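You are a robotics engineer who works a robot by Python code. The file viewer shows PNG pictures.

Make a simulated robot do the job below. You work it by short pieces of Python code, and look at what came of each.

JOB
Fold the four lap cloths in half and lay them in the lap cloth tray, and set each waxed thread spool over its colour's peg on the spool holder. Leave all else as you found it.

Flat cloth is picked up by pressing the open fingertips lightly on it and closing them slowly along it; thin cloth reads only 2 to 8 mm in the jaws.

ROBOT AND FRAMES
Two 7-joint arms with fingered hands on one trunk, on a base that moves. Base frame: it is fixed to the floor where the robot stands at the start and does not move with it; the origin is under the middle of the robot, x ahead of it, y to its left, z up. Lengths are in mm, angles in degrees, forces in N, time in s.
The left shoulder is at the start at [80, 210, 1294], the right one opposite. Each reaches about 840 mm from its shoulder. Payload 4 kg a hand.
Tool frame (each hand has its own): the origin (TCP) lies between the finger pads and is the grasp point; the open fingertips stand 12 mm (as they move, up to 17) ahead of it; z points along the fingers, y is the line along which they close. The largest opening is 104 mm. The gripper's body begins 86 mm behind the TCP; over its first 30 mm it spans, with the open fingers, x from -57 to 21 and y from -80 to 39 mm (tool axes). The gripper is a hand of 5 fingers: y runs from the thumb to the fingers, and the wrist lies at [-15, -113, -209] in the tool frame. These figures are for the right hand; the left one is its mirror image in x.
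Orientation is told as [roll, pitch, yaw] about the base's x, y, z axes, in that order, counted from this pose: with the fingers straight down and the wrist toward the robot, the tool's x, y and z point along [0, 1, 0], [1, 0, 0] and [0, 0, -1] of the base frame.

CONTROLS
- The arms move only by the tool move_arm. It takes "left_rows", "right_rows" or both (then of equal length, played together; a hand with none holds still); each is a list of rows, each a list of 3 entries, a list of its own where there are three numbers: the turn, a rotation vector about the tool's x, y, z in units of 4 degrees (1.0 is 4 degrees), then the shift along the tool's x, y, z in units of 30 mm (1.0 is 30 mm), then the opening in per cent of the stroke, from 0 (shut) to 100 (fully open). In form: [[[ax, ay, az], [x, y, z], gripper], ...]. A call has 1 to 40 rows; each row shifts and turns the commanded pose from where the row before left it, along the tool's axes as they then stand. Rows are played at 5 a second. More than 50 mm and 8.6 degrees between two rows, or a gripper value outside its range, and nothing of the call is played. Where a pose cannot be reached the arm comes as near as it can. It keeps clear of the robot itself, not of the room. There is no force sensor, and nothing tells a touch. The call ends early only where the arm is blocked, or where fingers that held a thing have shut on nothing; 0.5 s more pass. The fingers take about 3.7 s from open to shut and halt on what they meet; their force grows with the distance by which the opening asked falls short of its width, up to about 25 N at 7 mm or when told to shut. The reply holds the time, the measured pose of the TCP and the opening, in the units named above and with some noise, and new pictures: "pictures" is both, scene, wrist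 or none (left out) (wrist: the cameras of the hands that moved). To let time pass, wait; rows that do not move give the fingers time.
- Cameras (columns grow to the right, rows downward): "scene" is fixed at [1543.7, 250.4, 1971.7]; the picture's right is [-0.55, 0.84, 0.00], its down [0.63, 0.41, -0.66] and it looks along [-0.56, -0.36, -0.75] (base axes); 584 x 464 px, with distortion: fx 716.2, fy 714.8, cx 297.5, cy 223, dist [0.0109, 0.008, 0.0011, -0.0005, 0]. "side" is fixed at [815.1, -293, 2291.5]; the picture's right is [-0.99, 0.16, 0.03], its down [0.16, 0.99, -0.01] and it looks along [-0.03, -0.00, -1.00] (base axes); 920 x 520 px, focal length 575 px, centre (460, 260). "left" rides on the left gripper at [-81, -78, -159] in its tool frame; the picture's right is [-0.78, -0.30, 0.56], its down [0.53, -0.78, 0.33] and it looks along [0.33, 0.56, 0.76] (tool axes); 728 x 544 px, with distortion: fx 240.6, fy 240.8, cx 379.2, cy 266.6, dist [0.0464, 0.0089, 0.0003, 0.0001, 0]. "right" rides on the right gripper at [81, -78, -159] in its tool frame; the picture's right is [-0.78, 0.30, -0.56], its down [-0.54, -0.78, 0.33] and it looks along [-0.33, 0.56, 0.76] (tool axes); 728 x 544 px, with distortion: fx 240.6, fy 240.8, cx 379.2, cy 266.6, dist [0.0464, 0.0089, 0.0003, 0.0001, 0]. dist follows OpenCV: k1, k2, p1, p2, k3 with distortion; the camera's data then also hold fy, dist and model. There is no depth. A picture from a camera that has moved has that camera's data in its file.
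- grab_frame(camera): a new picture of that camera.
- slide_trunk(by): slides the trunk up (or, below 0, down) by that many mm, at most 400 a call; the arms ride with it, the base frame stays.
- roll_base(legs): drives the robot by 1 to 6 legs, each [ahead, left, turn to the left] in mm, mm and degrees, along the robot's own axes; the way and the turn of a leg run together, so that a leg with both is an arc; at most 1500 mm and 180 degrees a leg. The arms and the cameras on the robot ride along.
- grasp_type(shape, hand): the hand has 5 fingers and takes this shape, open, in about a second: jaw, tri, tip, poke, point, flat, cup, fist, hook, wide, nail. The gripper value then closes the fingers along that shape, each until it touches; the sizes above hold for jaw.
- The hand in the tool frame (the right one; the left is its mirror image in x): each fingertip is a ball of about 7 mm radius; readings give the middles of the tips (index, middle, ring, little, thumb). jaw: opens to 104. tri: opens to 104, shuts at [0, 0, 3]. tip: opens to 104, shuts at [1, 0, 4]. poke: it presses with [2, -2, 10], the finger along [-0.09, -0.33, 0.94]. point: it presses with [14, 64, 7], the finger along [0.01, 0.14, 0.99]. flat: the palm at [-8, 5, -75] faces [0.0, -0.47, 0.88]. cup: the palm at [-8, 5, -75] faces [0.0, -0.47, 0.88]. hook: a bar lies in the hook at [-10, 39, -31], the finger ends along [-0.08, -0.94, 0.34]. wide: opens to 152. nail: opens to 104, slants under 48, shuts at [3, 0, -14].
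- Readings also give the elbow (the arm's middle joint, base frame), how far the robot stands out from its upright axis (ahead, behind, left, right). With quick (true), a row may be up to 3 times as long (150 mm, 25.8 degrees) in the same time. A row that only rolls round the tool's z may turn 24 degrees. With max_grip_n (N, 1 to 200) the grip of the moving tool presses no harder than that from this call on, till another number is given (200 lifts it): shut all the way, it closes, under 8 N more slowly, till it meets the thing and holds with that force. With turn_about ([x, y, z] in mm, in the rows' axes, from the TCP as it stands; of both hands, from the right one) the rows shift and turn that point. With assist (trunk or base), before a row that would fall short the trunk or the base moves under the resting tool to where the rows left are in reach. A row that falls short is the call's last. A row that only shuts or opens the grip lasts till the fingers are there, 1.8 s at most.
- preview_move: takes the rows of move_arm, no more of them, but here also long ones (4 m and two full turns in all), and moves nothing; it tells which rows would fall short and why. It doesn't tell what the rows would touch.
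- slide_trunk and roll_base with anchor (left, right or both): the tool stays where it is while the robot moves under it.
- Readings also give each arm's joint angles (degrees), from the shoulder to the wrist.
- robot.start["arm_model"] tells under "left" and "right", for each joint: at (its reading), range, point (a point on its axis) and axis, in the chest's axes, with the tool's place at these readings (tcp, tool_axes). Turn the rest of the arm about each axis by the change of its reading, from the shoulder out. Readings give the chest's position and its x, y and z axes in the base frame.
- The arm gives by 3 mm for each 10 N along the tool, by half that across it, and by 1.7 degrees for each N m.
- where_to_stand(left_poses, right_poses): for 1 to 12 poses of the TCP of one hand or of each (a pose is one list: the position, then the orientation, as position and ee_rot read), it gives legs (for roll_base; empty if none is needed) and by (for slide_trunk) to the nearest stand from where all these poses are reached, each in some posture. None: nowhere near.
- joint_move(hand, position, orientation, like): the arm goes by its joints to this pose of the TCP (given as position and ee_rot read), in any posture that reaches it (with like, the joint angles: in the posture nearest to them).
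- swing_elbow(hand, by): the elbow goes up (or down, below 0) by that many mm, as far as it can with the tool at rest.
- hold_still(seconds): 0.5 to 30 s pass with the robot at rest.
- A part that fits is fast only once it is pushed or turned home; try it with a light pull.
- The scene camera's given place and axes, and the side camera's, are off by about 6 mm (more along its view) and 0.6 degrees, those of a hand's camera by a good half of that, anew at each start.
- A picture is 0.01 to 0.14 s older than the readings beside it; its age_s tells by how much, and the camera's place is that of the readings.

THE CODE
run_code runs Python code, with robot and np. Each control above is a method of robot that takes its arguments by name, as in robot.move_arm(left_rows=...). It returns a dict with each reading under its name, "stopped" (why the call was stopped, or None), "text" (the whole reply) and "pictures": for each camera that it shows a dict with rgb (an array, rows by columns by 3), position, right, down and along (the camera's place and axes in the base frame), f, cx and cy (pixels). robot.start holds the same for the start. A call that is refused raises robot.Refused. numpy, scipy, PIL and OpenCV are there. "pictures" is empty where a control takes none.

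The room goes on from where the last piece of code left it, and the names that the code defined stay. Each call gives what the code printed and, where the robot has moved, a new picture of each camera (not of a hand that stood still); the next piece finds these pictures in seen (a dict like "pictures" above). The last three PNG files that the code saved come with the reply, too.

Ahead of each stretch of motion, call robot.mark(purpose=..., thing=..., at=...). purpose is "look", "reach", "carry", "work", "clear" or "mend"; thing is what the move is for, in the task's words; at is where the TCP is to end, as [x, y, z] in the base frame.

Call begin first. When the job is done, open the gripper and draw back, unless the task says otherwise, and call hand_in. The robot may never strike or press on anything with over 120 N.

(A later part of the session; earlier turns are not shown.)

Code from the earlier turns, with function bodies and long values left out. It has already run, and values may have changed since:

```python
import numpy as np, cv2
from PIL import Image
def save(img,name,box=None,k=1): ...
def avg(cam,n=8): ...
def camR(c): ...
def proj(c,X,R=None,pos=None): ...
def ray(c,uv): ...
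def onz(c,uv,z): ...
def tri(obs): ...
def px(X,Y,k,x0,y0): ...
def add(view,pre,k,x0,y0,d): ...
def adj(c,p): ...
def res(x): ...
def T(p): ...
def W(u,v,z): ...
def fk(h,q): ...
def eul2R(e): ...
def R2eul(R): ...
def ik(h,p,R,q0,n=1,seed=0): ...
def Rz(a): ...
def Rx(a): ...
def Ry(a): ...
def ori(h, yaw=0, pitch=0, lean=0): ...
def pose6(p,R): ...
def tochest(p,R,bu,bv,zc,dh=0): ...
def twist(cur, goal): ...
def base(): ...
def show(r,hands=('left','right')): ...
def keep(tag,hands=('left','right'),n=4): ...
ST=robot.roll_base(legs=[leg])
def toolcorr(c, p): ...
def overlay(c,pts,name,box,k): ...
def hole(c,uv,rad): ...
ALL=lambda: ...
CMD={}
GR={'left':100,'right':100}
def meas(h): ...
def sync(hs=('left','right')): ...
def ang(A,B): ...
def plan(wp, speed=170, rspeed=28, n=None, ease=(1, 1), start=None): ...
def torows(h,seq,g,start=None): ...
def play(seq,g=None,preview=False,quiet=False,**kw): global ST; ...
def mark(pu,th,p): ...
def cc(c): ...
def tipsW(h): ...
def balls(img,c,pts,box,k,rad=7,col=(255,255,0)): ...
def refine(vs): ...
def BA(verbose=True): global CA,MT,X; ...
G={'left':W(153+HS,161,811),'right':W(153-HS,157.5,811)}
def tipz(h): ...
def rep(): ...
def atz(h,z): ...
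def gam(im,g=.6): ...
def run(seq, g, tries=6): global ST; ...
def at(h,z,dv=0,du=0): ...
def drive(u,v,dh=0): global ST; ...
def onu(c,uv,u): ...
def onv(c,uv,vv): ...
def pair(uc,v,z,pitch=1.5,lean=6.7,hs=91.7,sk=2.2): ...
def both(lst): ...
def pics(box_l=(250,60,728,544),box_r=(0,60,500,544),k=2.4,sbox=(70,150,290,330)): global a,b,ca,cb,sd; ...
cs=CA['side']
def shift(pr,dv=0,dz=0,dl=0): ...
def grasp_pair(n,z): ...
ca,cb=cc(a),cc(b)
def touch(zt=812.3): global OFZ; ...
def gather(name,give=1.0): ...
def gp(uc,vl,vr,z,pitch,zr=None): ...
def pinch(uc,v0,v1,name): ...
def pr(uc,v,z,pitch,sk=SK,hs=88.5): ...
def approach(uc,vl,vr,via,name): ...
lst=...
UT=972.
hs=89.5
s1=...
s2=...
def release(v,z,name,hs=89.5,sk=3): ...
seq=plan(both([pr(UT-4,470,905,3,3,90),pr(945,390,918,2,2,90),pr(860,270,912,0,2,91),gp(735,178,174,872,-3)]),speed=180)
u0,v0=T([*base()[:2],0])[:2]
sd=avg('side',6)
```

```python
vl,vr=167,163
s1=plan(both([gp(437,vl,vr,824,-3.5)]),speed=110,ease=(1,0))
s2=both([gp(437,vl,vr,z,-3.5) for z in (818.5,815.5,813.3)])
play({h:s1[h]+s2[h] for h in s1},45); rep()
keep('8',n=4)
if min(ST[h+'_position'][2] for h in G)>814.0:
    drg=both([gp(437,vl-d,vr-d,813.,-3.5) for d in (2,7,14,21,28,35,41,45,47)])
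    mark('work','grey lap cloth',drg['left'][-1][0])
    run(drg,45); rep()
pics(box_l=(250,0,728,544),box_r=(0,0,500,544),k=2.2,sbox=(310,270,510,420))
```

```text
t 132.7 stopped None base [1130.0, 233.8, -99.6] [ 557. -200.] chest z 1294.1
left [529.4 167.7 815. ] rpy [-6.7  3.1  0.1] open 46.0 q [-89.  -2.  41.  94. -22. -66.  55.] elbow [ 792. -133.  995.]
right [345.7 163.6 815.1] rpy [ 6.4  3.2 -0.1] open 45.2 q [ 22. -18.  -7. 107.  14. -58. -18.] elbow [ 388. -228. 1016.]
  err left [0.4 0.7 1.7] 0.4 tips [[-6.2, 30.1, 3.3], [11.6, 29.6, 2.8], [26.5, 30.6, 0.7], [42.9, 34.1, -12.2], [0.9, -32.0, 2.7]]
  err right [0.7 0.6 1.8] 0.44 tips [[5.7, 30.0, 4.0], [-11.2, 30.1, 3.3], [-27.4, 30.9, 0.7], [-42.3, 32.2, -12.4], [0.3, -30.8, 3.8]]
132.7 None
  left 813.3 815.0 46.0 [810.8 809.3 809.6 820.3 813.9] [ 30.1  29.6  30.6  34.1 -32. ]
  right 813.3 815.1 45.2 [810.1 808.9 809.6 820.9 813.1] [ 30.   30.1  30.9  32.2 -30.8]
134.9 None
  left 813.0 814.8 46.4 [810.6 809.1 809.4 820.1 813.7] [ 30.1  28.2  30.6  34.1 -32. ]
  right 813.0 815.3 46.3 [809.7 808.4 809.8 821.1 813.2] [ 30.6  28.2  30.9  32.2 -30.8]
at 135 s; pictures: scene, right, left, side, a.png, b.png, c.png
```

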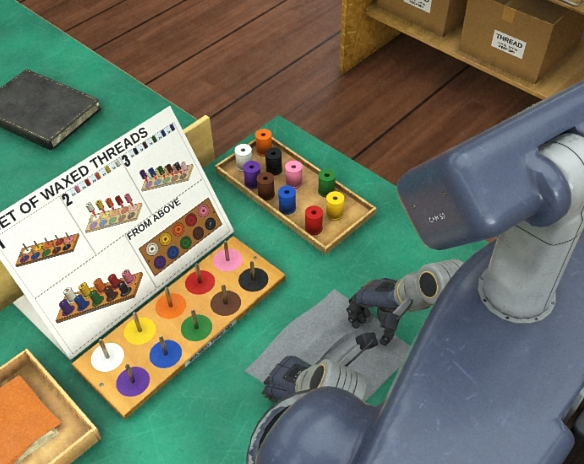

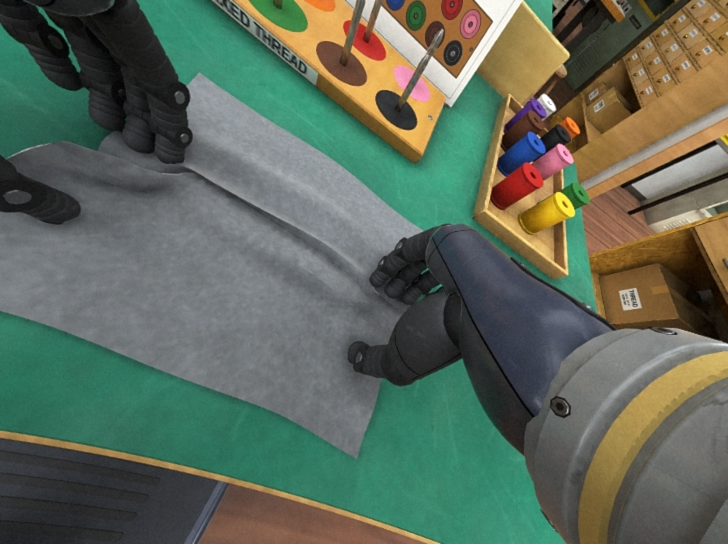

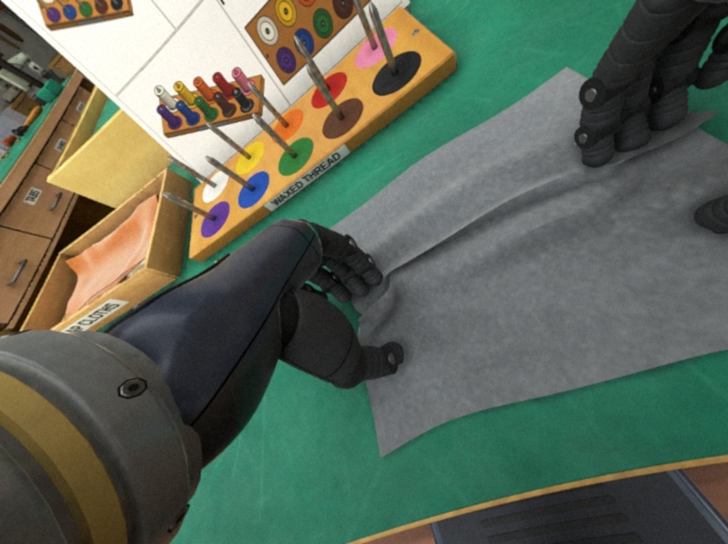

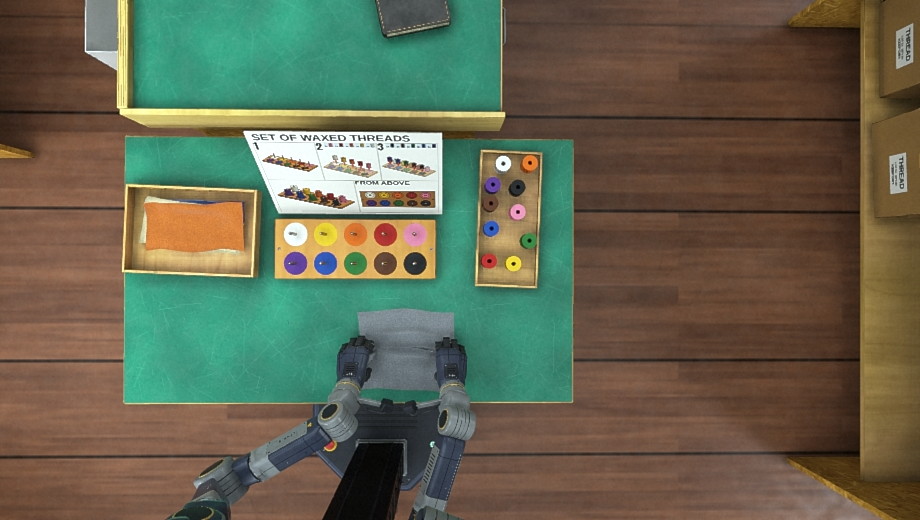

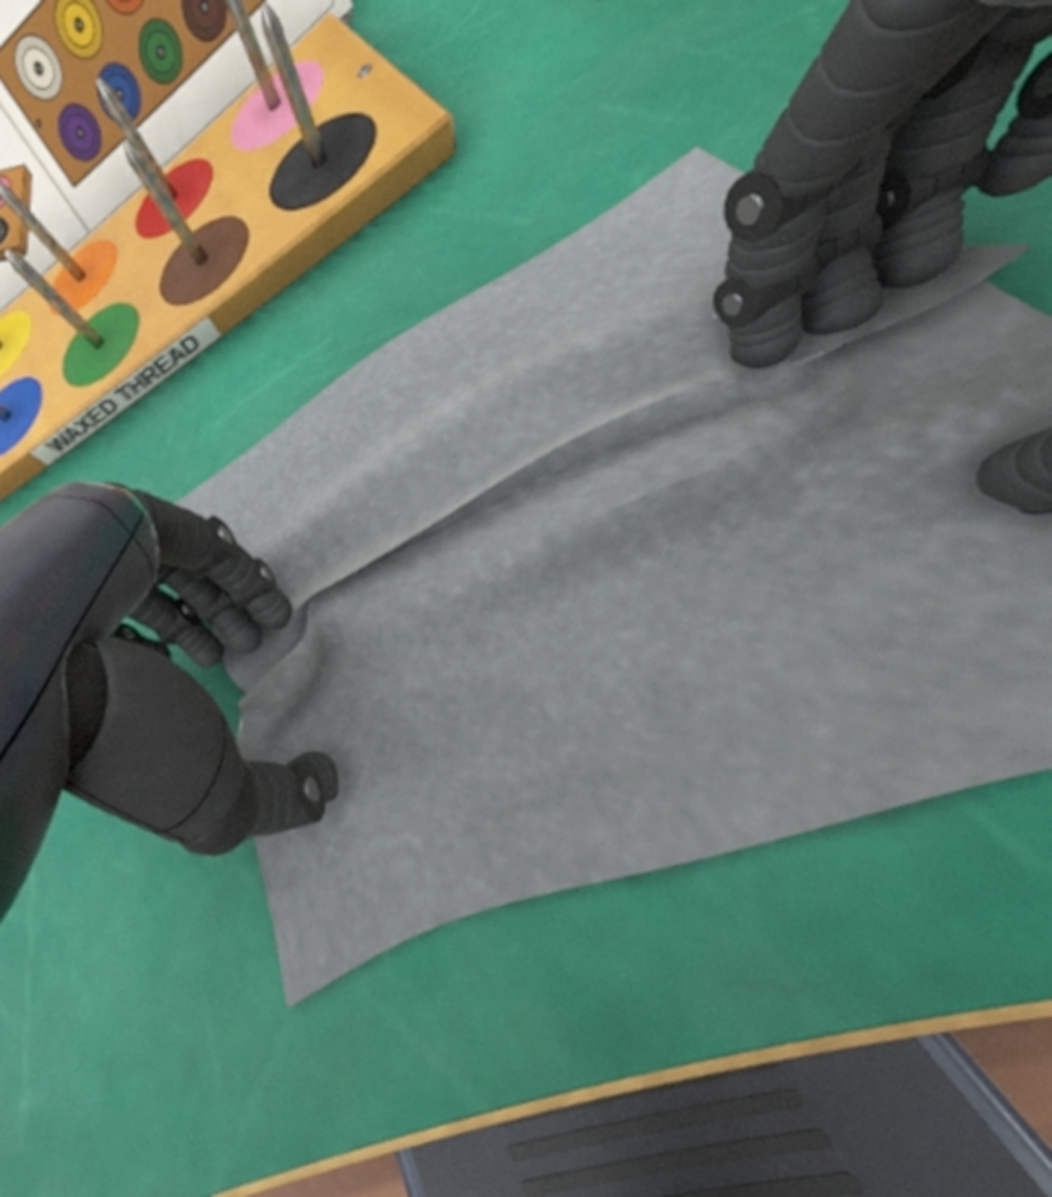

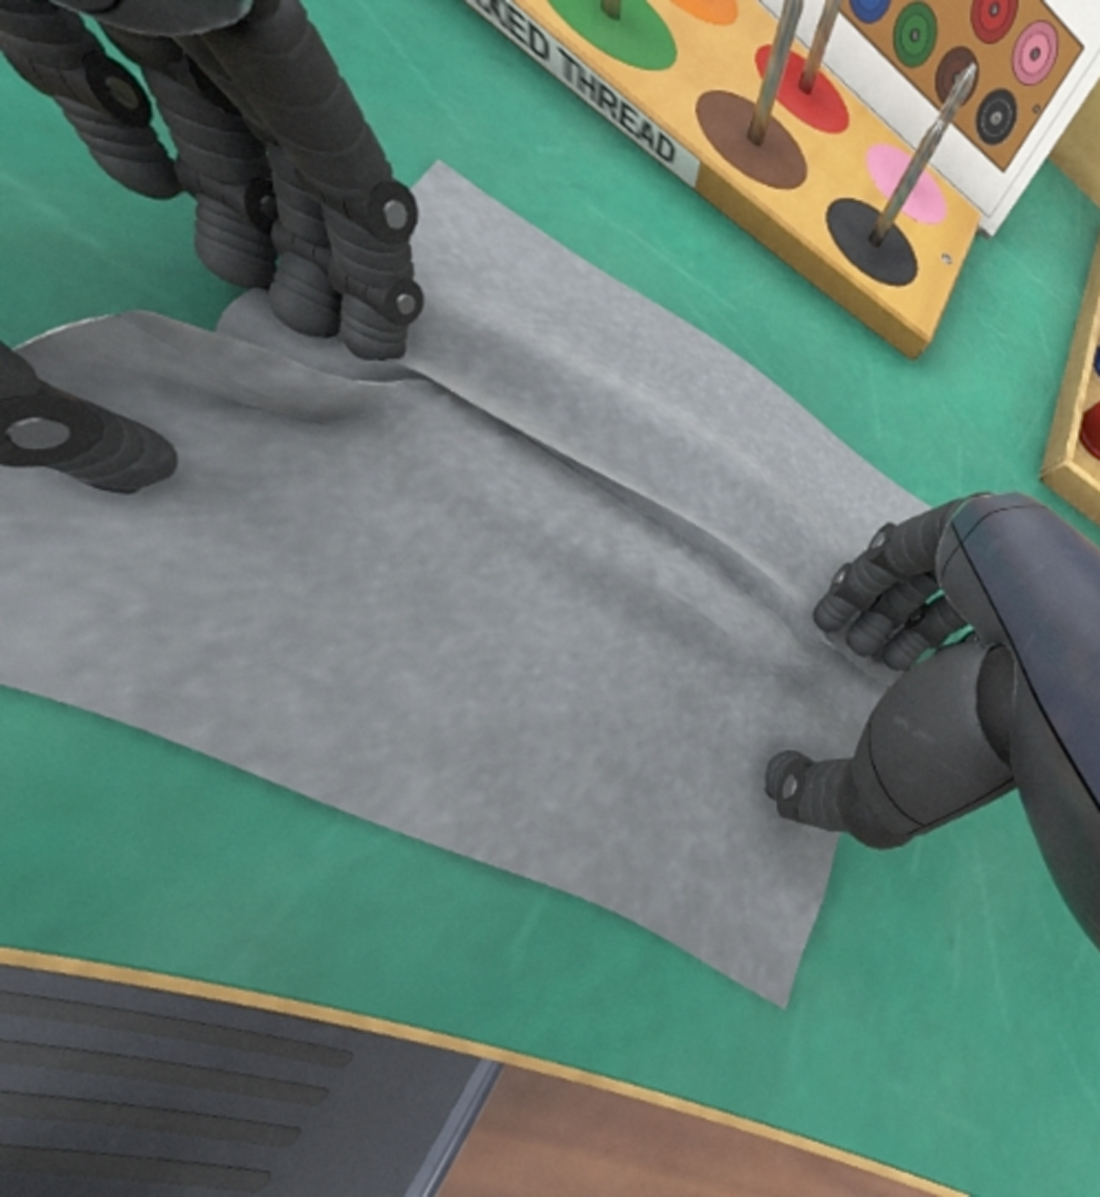

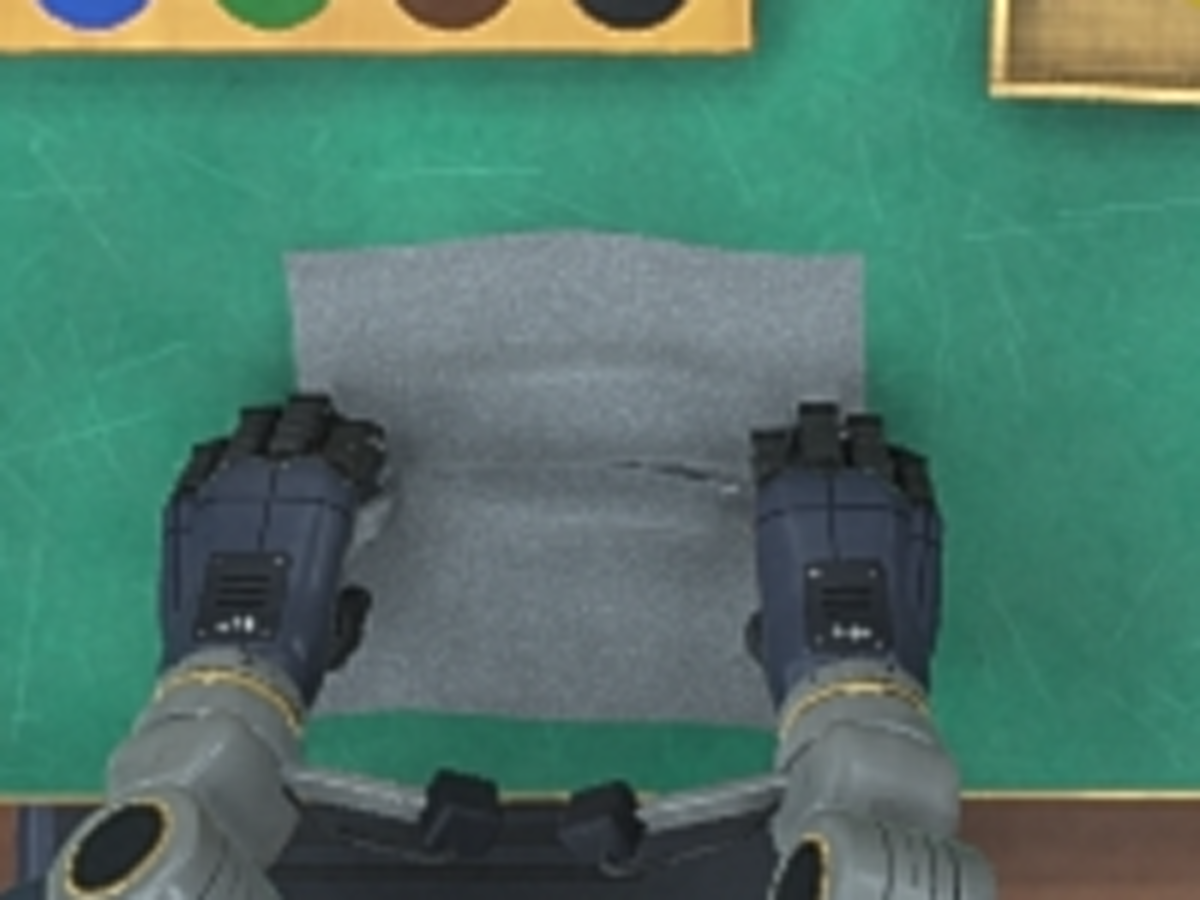

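```python
a=avg('left',8); b=avg('right',8); ca,cb=cc(a),cc(b)
def enh(im):
    g=im.astype(float); lo,hi=np.percentile(g,2),np.percentile(g,99); return np.clip((g-lo)/(hi-lo)*255,0,255).astype(np.uint8)
def crop(c,box,k): return cv2.resize(enh(c['rgb'][box[1]:box[3],box[0]:box[2]]),None,fx=k,fy=k,interpolation=cv2.INTER_CUBIC)
Image.fromarray(np.hstack([crop(b,(0,100,240,250),4),crop(a,(320,250,440,400),4)])).save('a.png')
Image.fromarray(np.hstack([crop(a,(488,90,728,240),4),crop(b,(310,250,430,400),4)])).save('b.png')
sc=avg('scene',8); Image.fromarray(crop(sc,(235,275,420,410),7)).save('c.png')
```

```text
at 135 s; pictures: a.png, b.png, c.png
```

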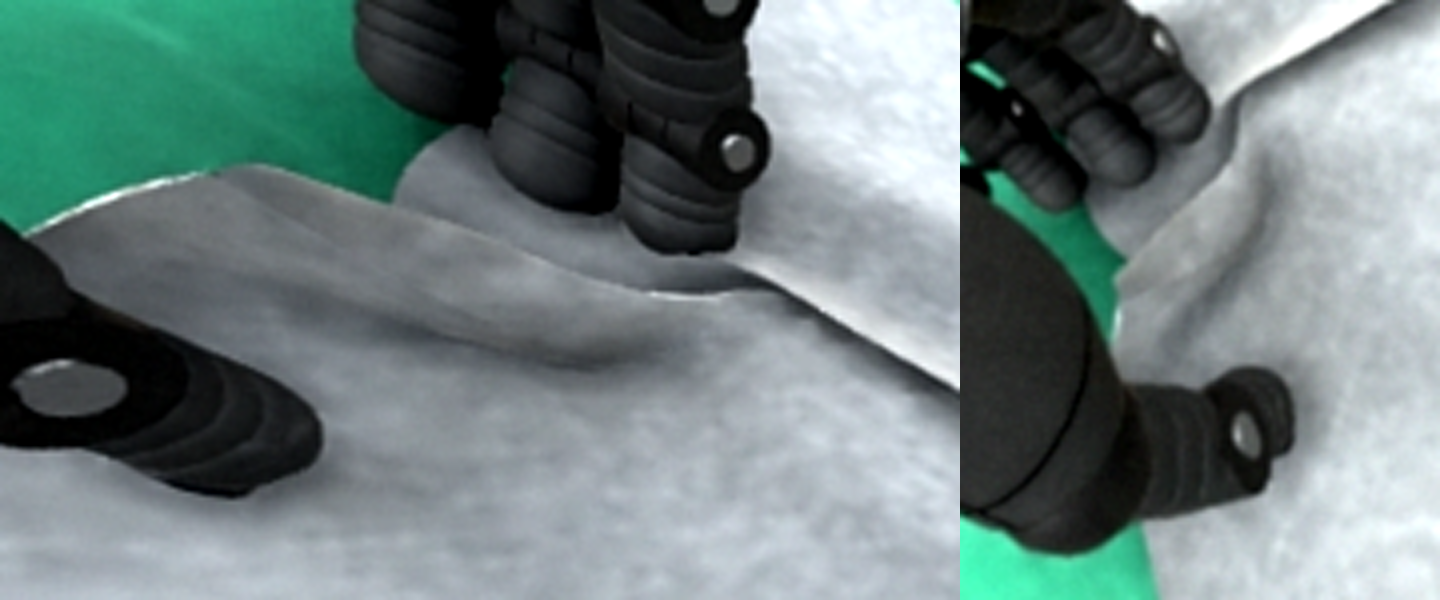

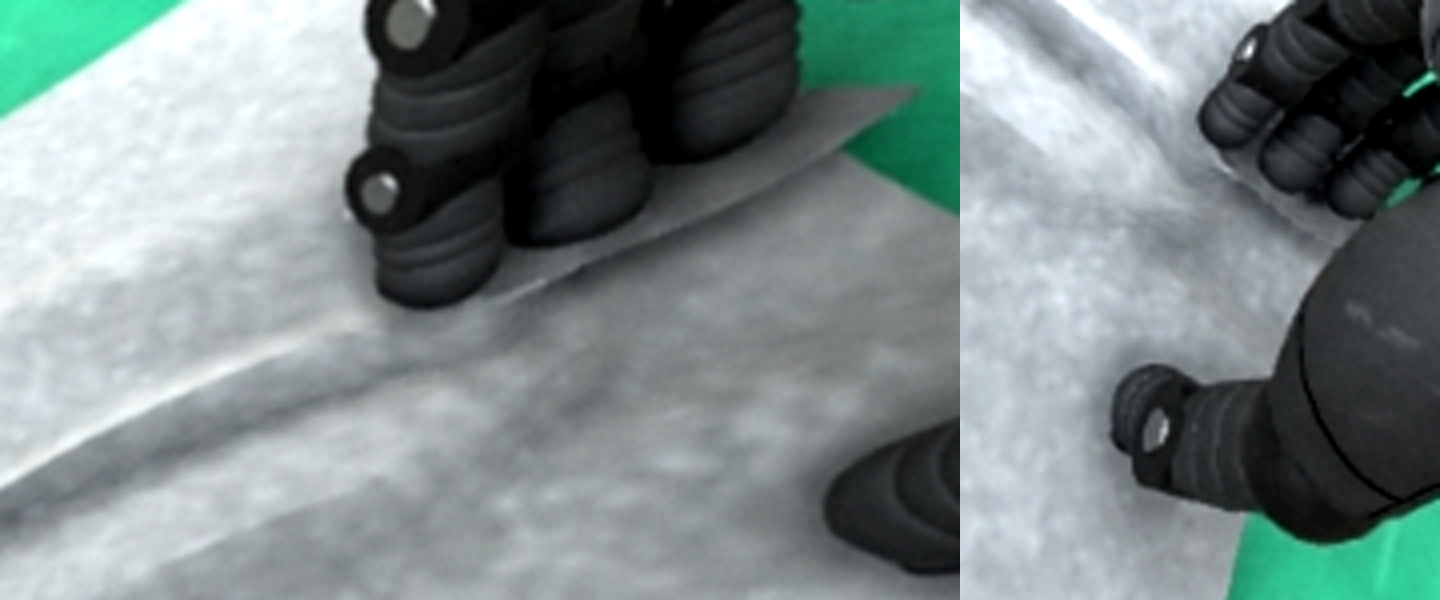

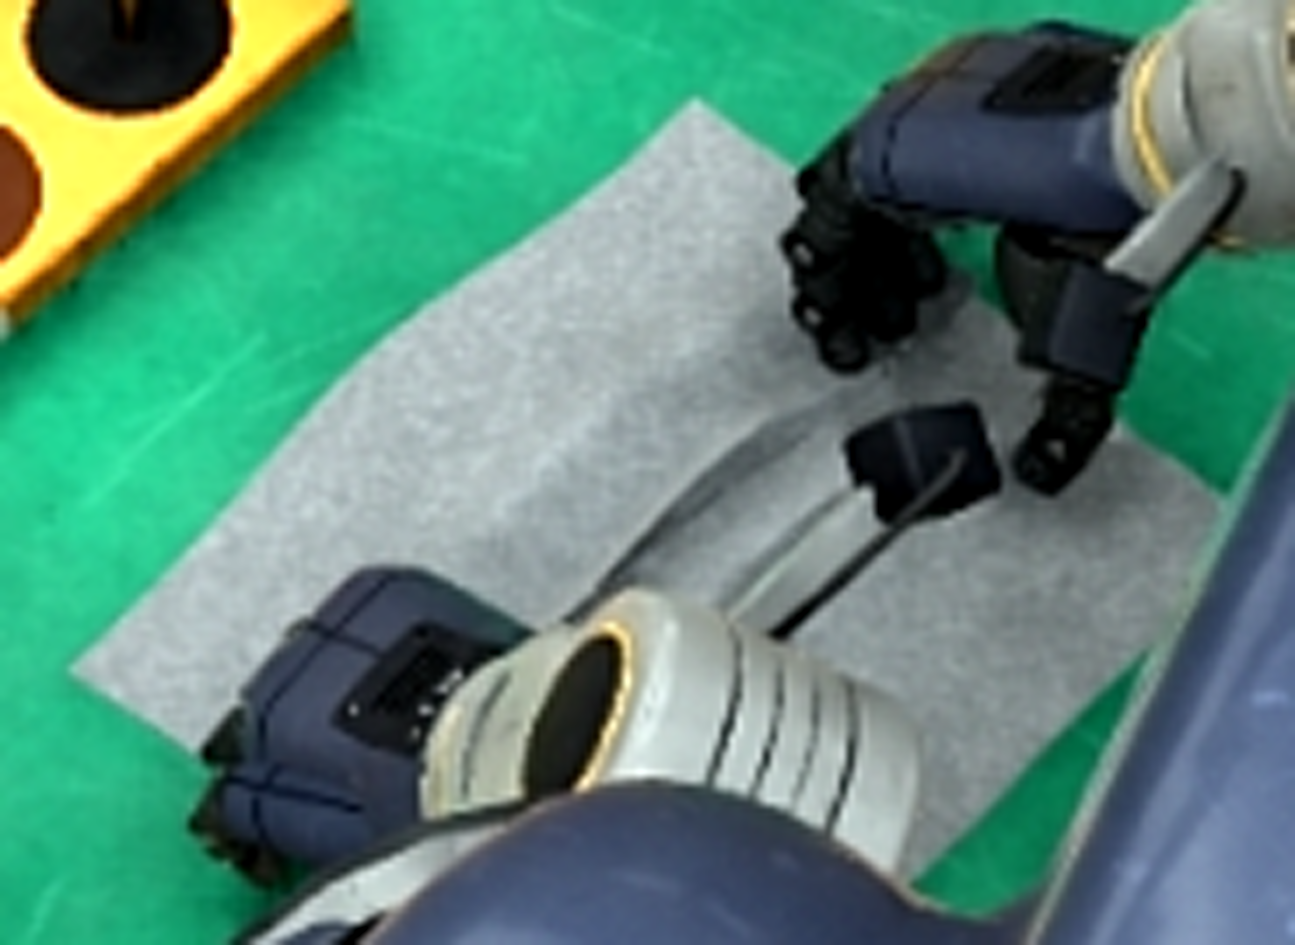

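```python
mark('mend','grey lap cloth',W(529,142,813))
drg=both([gp(437,vl-d,vr-d,813.5,-3.5) for d in (45,40,34,29,26,25)])
run(drg,45); rep()
a=avg('left',6); b=avg('right',6); ca,cb=cc(a),cc(b)
Image.fromarray(crop(b,(0,40,460,480),2.8)).save('a.png'); Image.fromarray(crop(a,(300,40,728,480),2.8)).save('b.png')
sd=avg('side',4); Image.fromarray(crop(sd,(310,270,510,420),6)).save('c.png')
```

```text
136.6 None
  left 813.5 815.3 47.0 [811.  808.8 809.7 820.4 814.4] [ 30.1  30.   30.6  34.1 -32. ]
  right 813.5 815.1 47.0 [810.1 808.6 809.5 820.7 814. ] [ 29.4  30.2  30.9  32.2 -32.3]
at 137 s; pictures: scene, right, left, side, a.png, b.png, c.png
```

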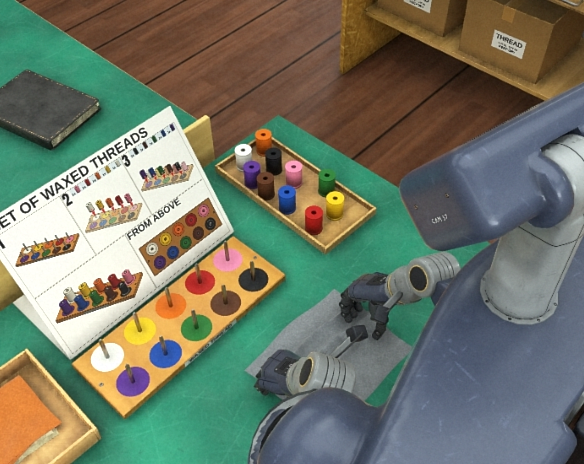

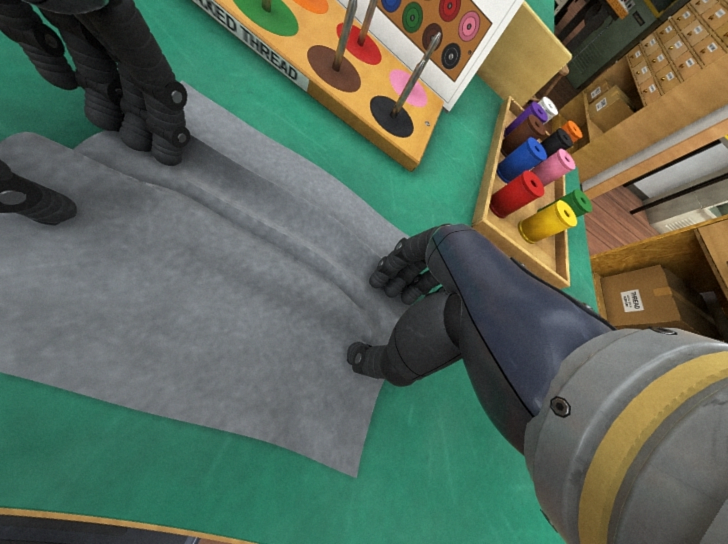

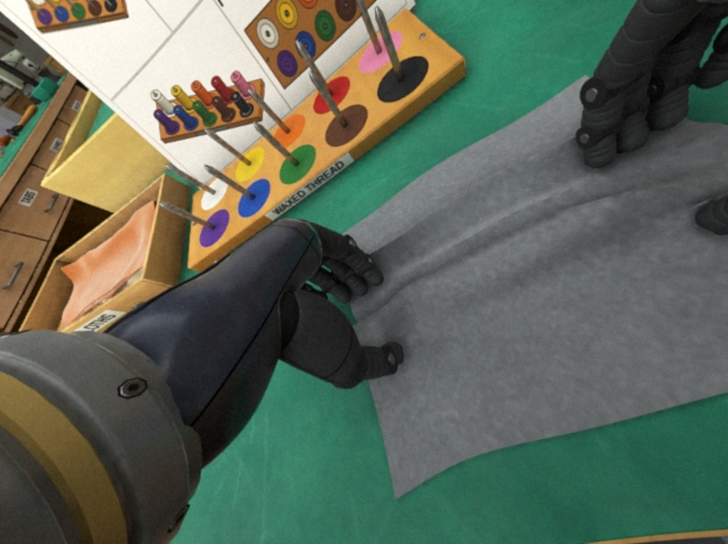

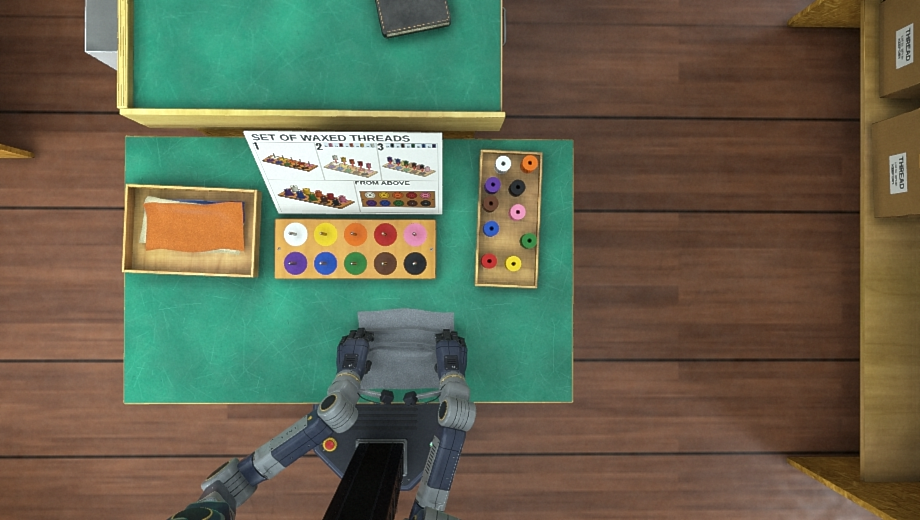

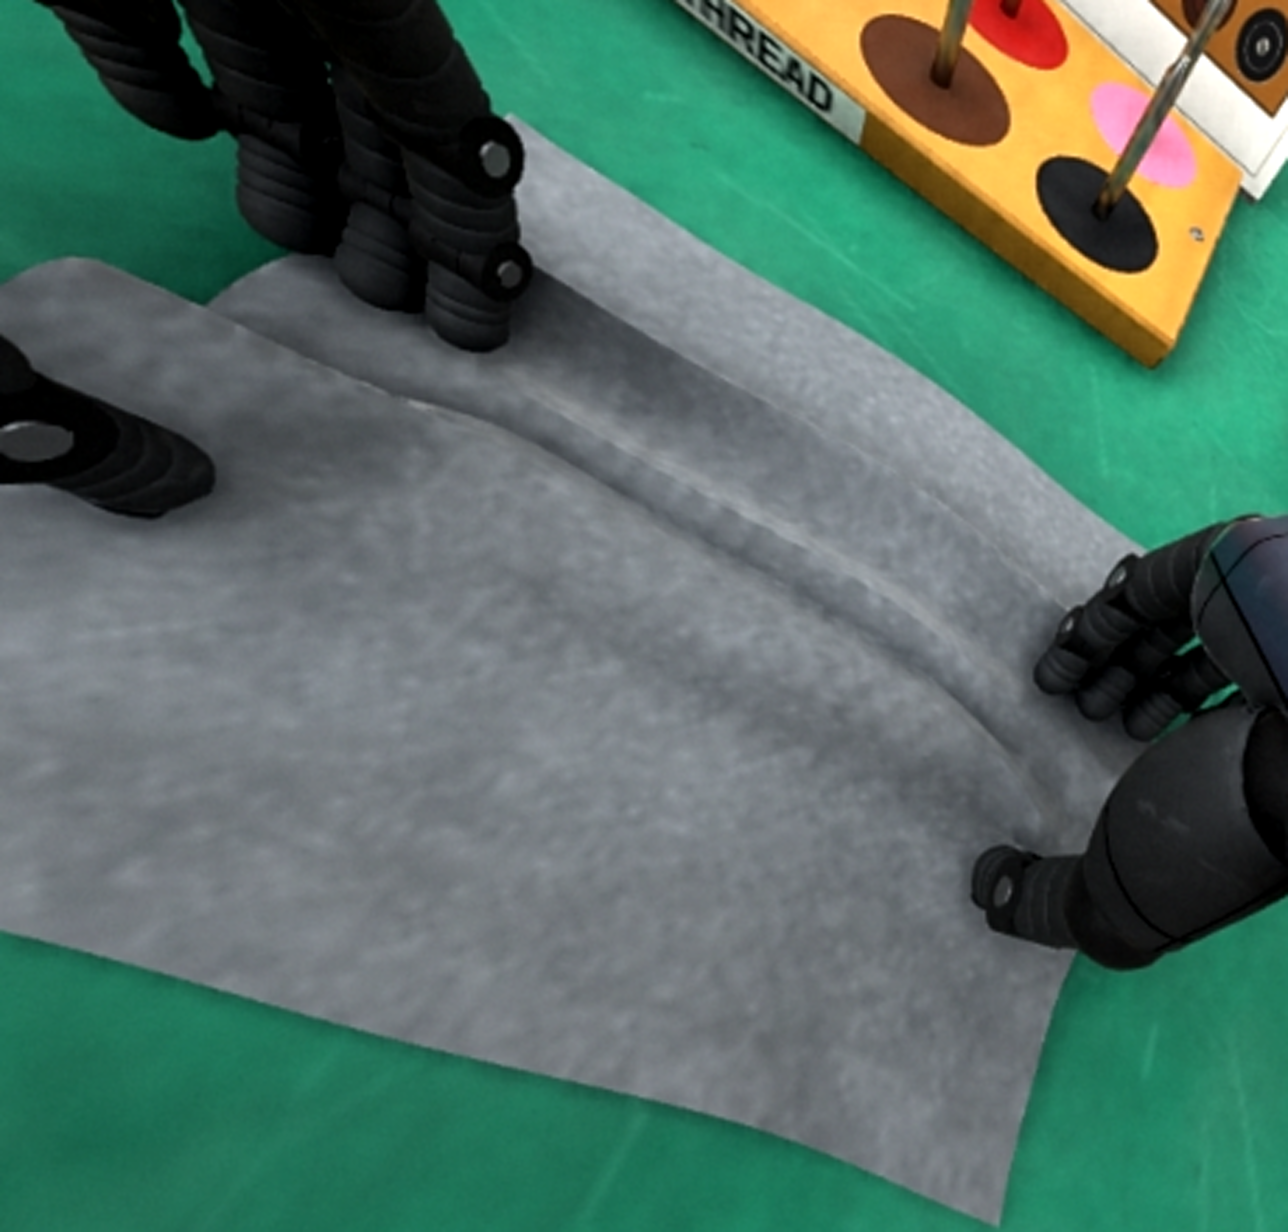

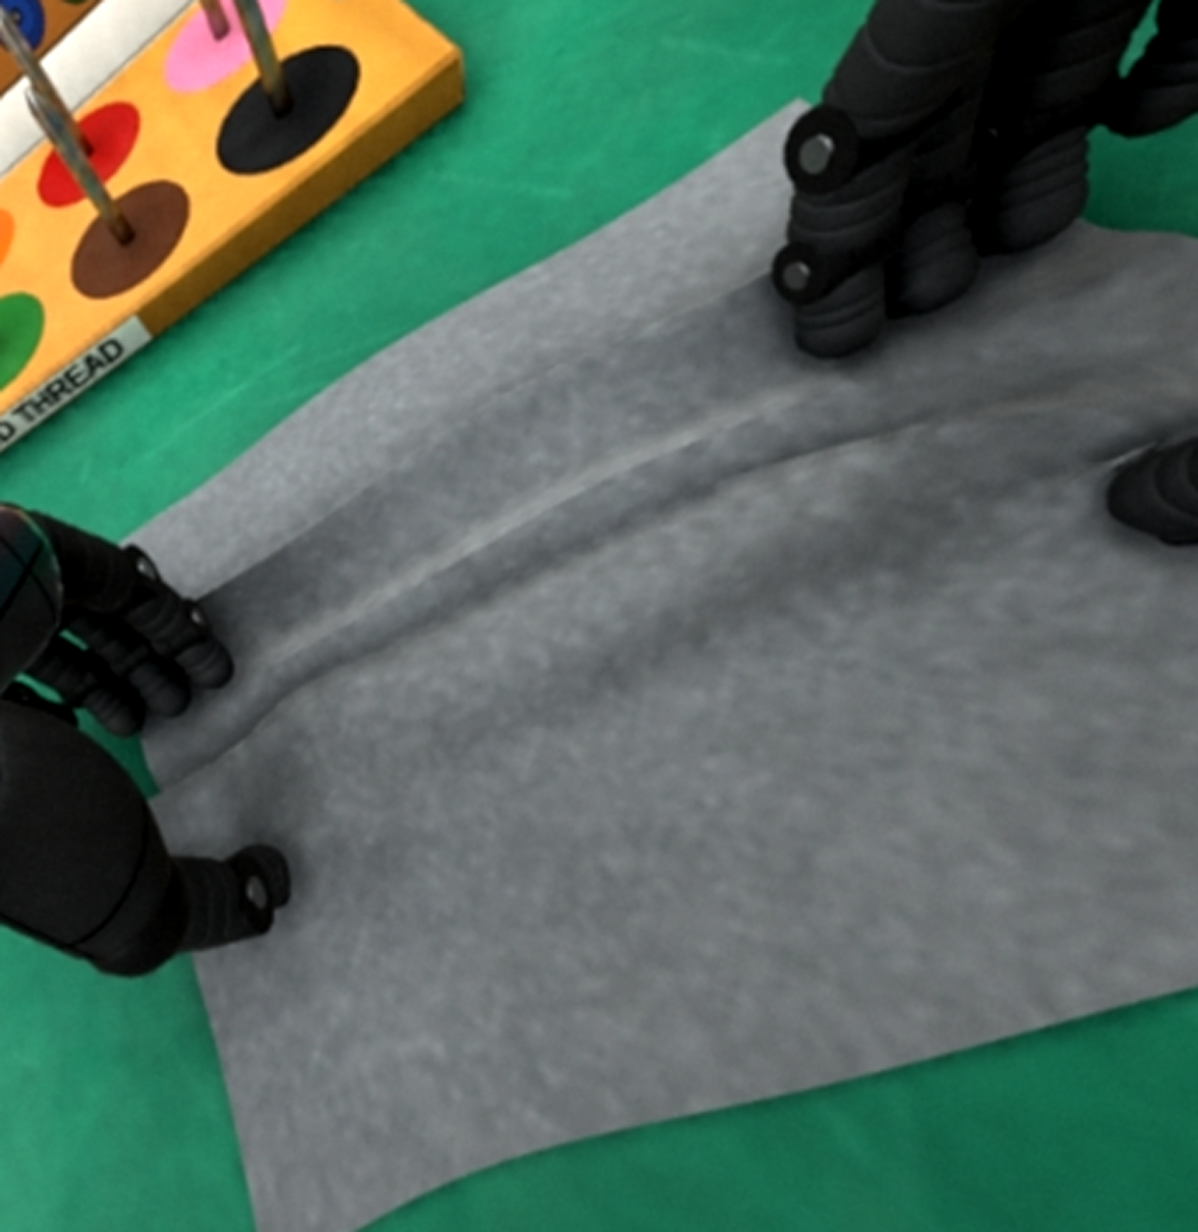

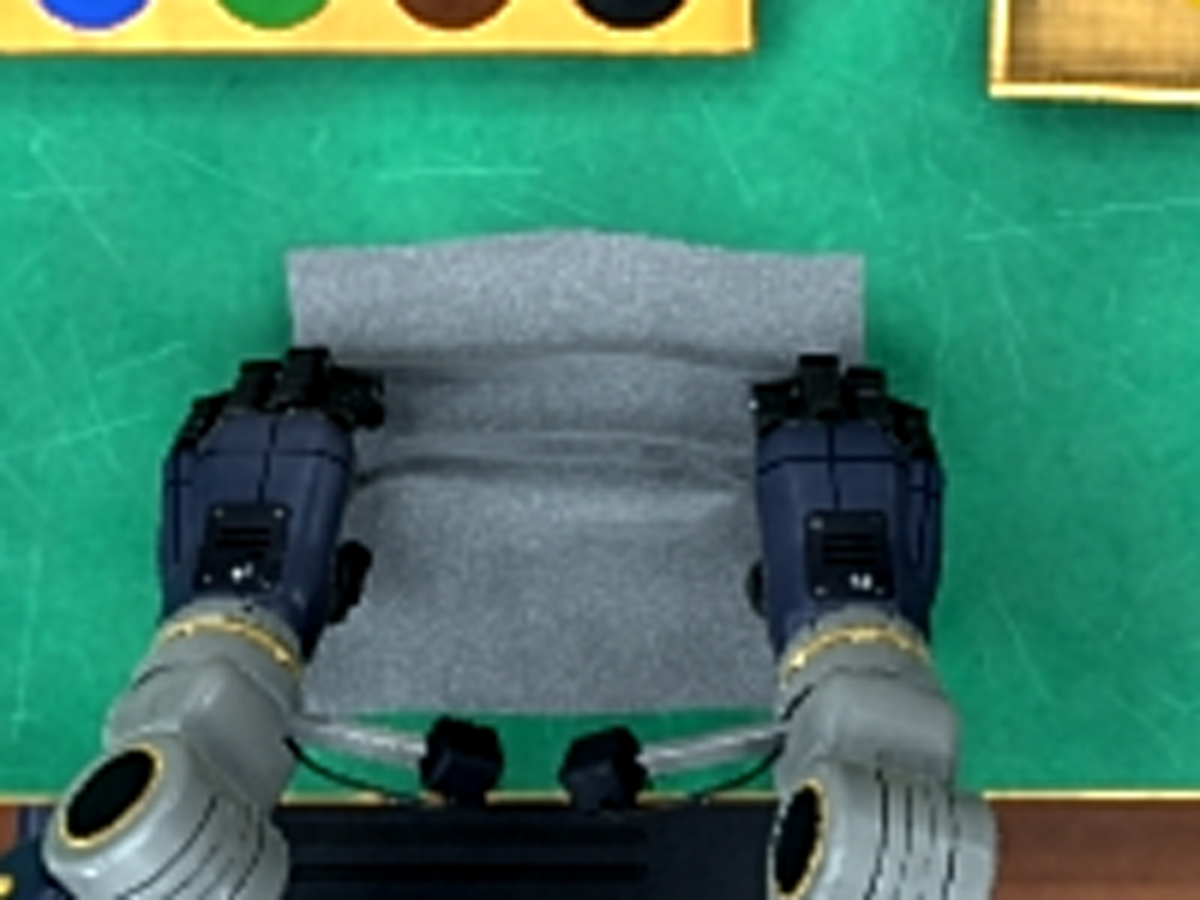

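```python
rep()
```

```text
136.6 None
  left 813.5 815.3 47.0 [811.  808.8 809.7 820.4 814.4] [ 30.1  30.   30.6  34.1 -32. ]
  right 813.5 815.1 47.0 [810.1 808.6 809.5 820.7 814. ] [ 29.4  30.2  30.9  32.2 -32.3]
at 137 s; pictures: none, as the robot has not moved
```

```python
pics()
print(T(CMD['left'][0]),T(CMD['right'][0]), GR)
```

```text
[529.  142.  813.5] [345.  138.  813.5] {'left': np.int64(45), 'right': np.int64(45)}
at 137 s; pictures: a.png, b.png, c.png
```

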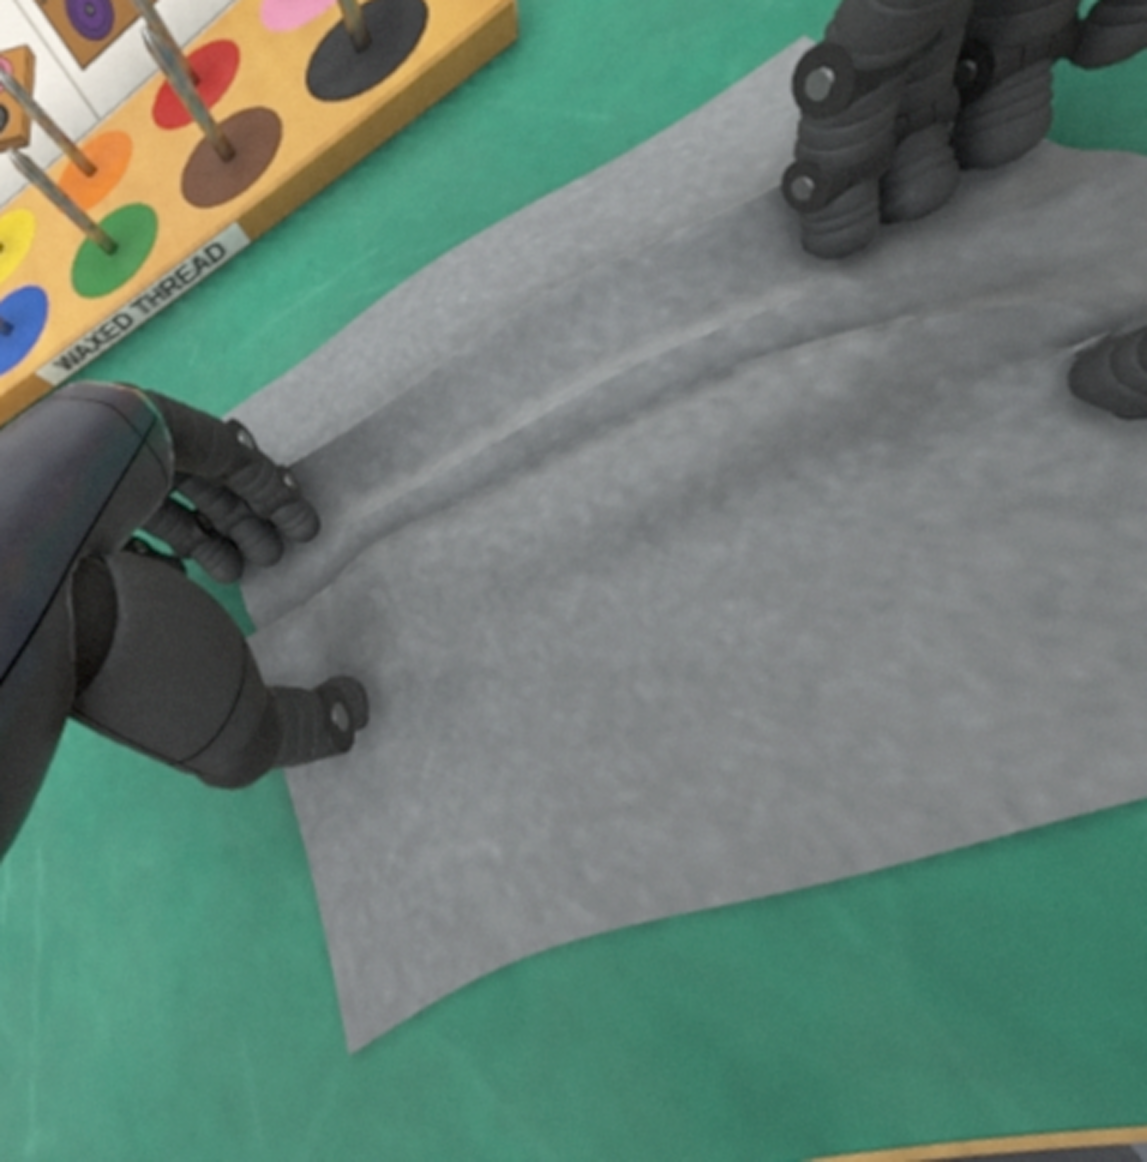

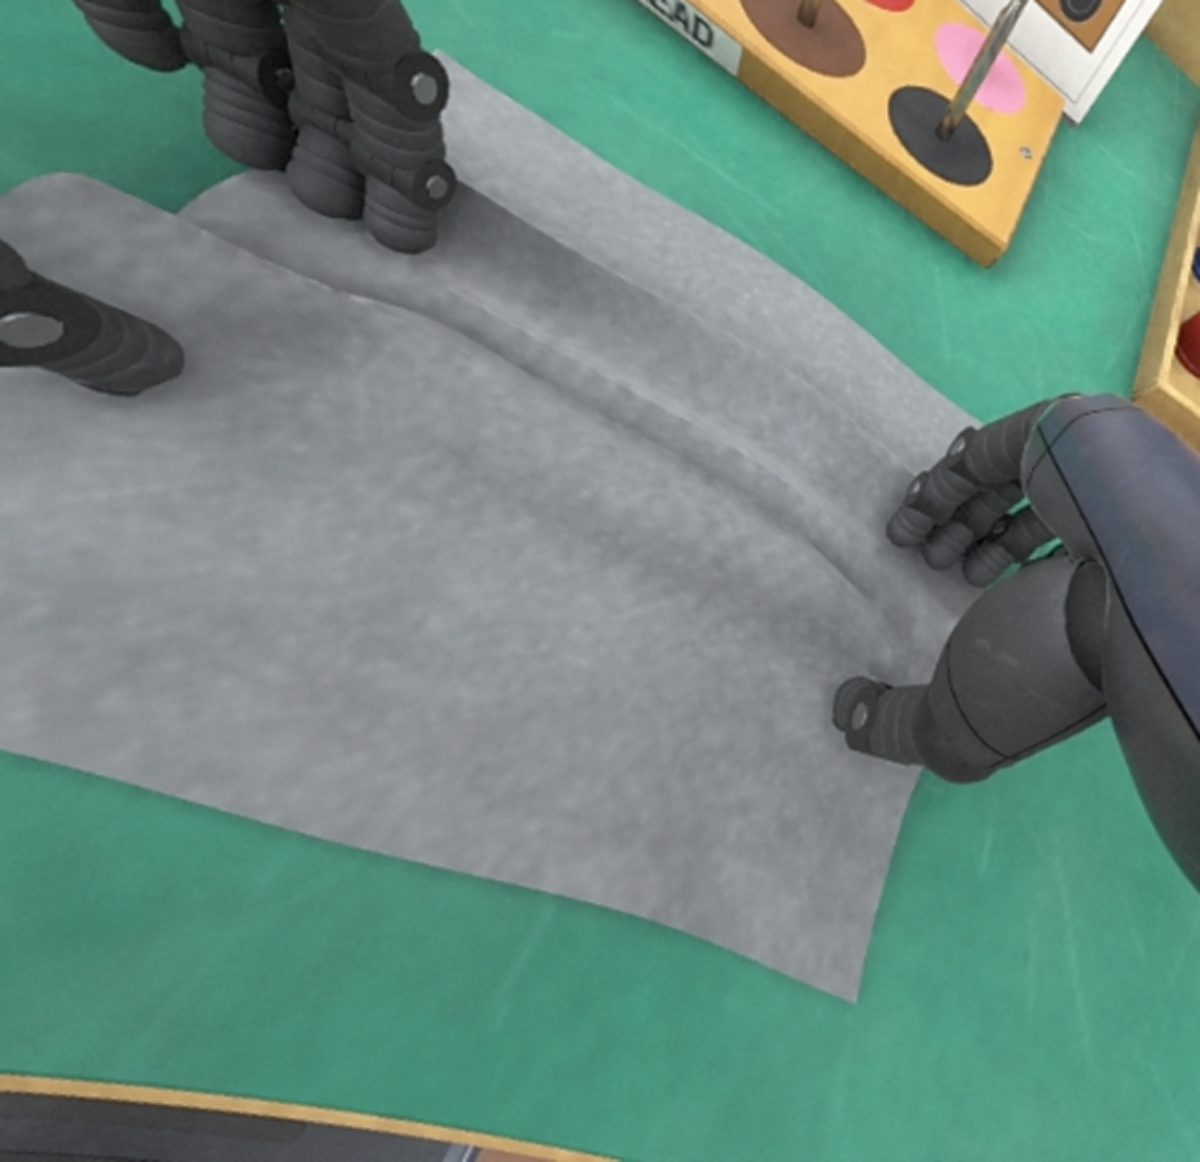

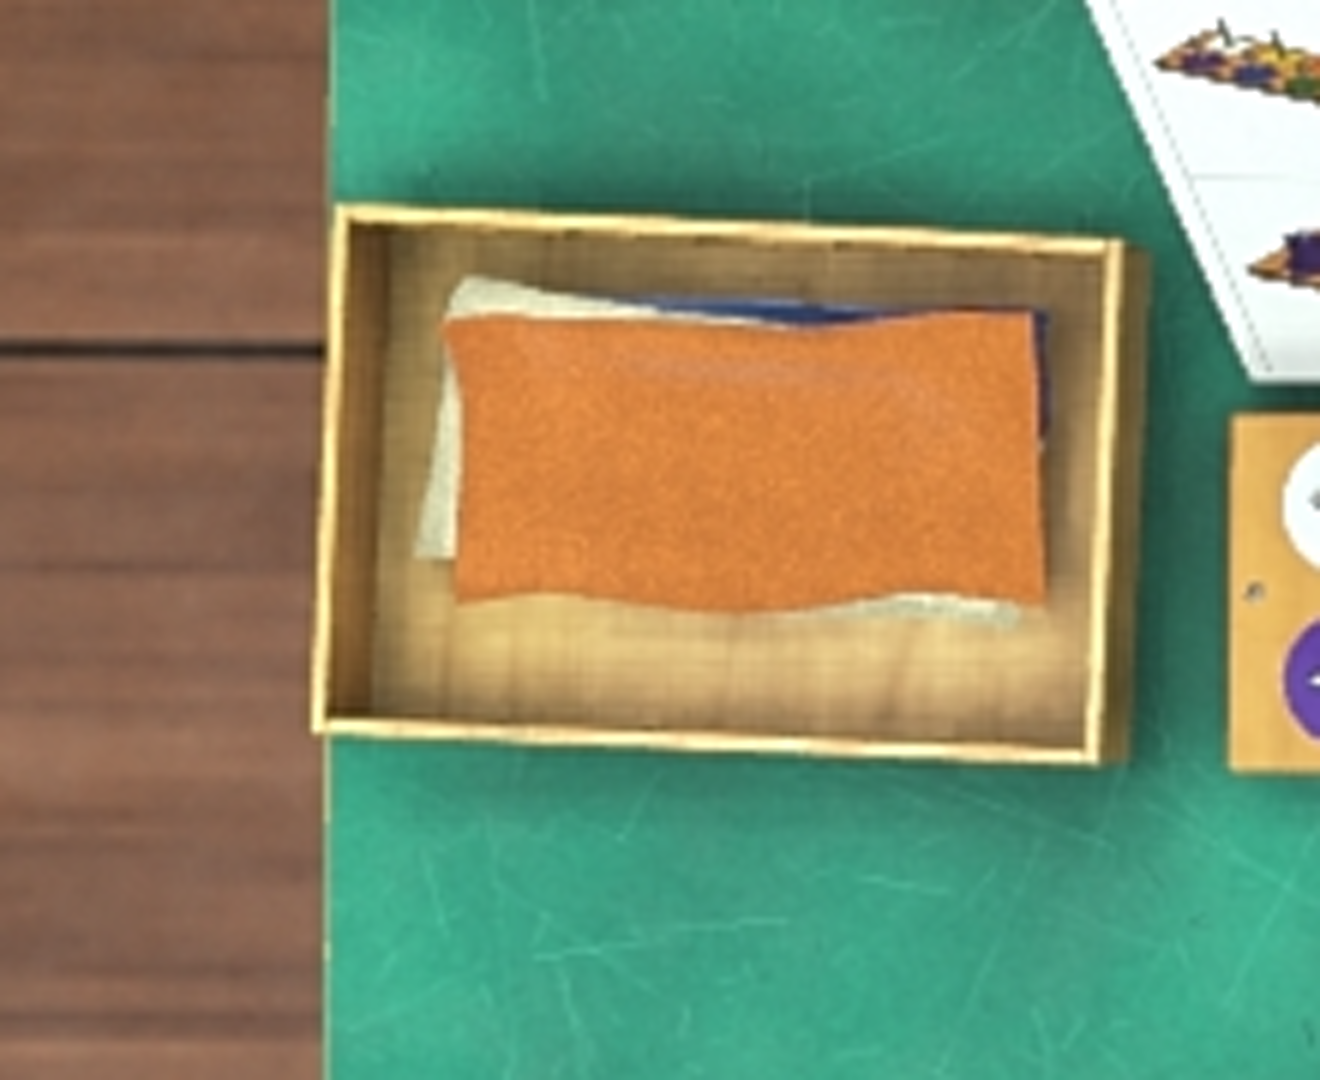

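```python
mark('work','grey lap cloth',gp(437,131,125,813.5,-3.5)['left'][0])
run(both([gp(437,139,134.5,813.5,-3.5),gp(437,135,130,813.5,-3.5),gp(437,132,126,813.5,-3.5)]),45); rep(); pics(sbox=(330,240,560,420))
```

```text
137.7 None
  left 813.5 816.5 49.1 [812.4 808.7 811.2 821.9 815.3] [ 30.1  36.9  30.6  34.1 -32. ]
  right 813.5 816.1 48.2 [811.3 809.8 810.8 822.1 814.3] [ 29.4  35.2  30.9  32.2 -30.9]
at 138 s; pictures: scene, right, left, side, a.png, b.png, c.png
```

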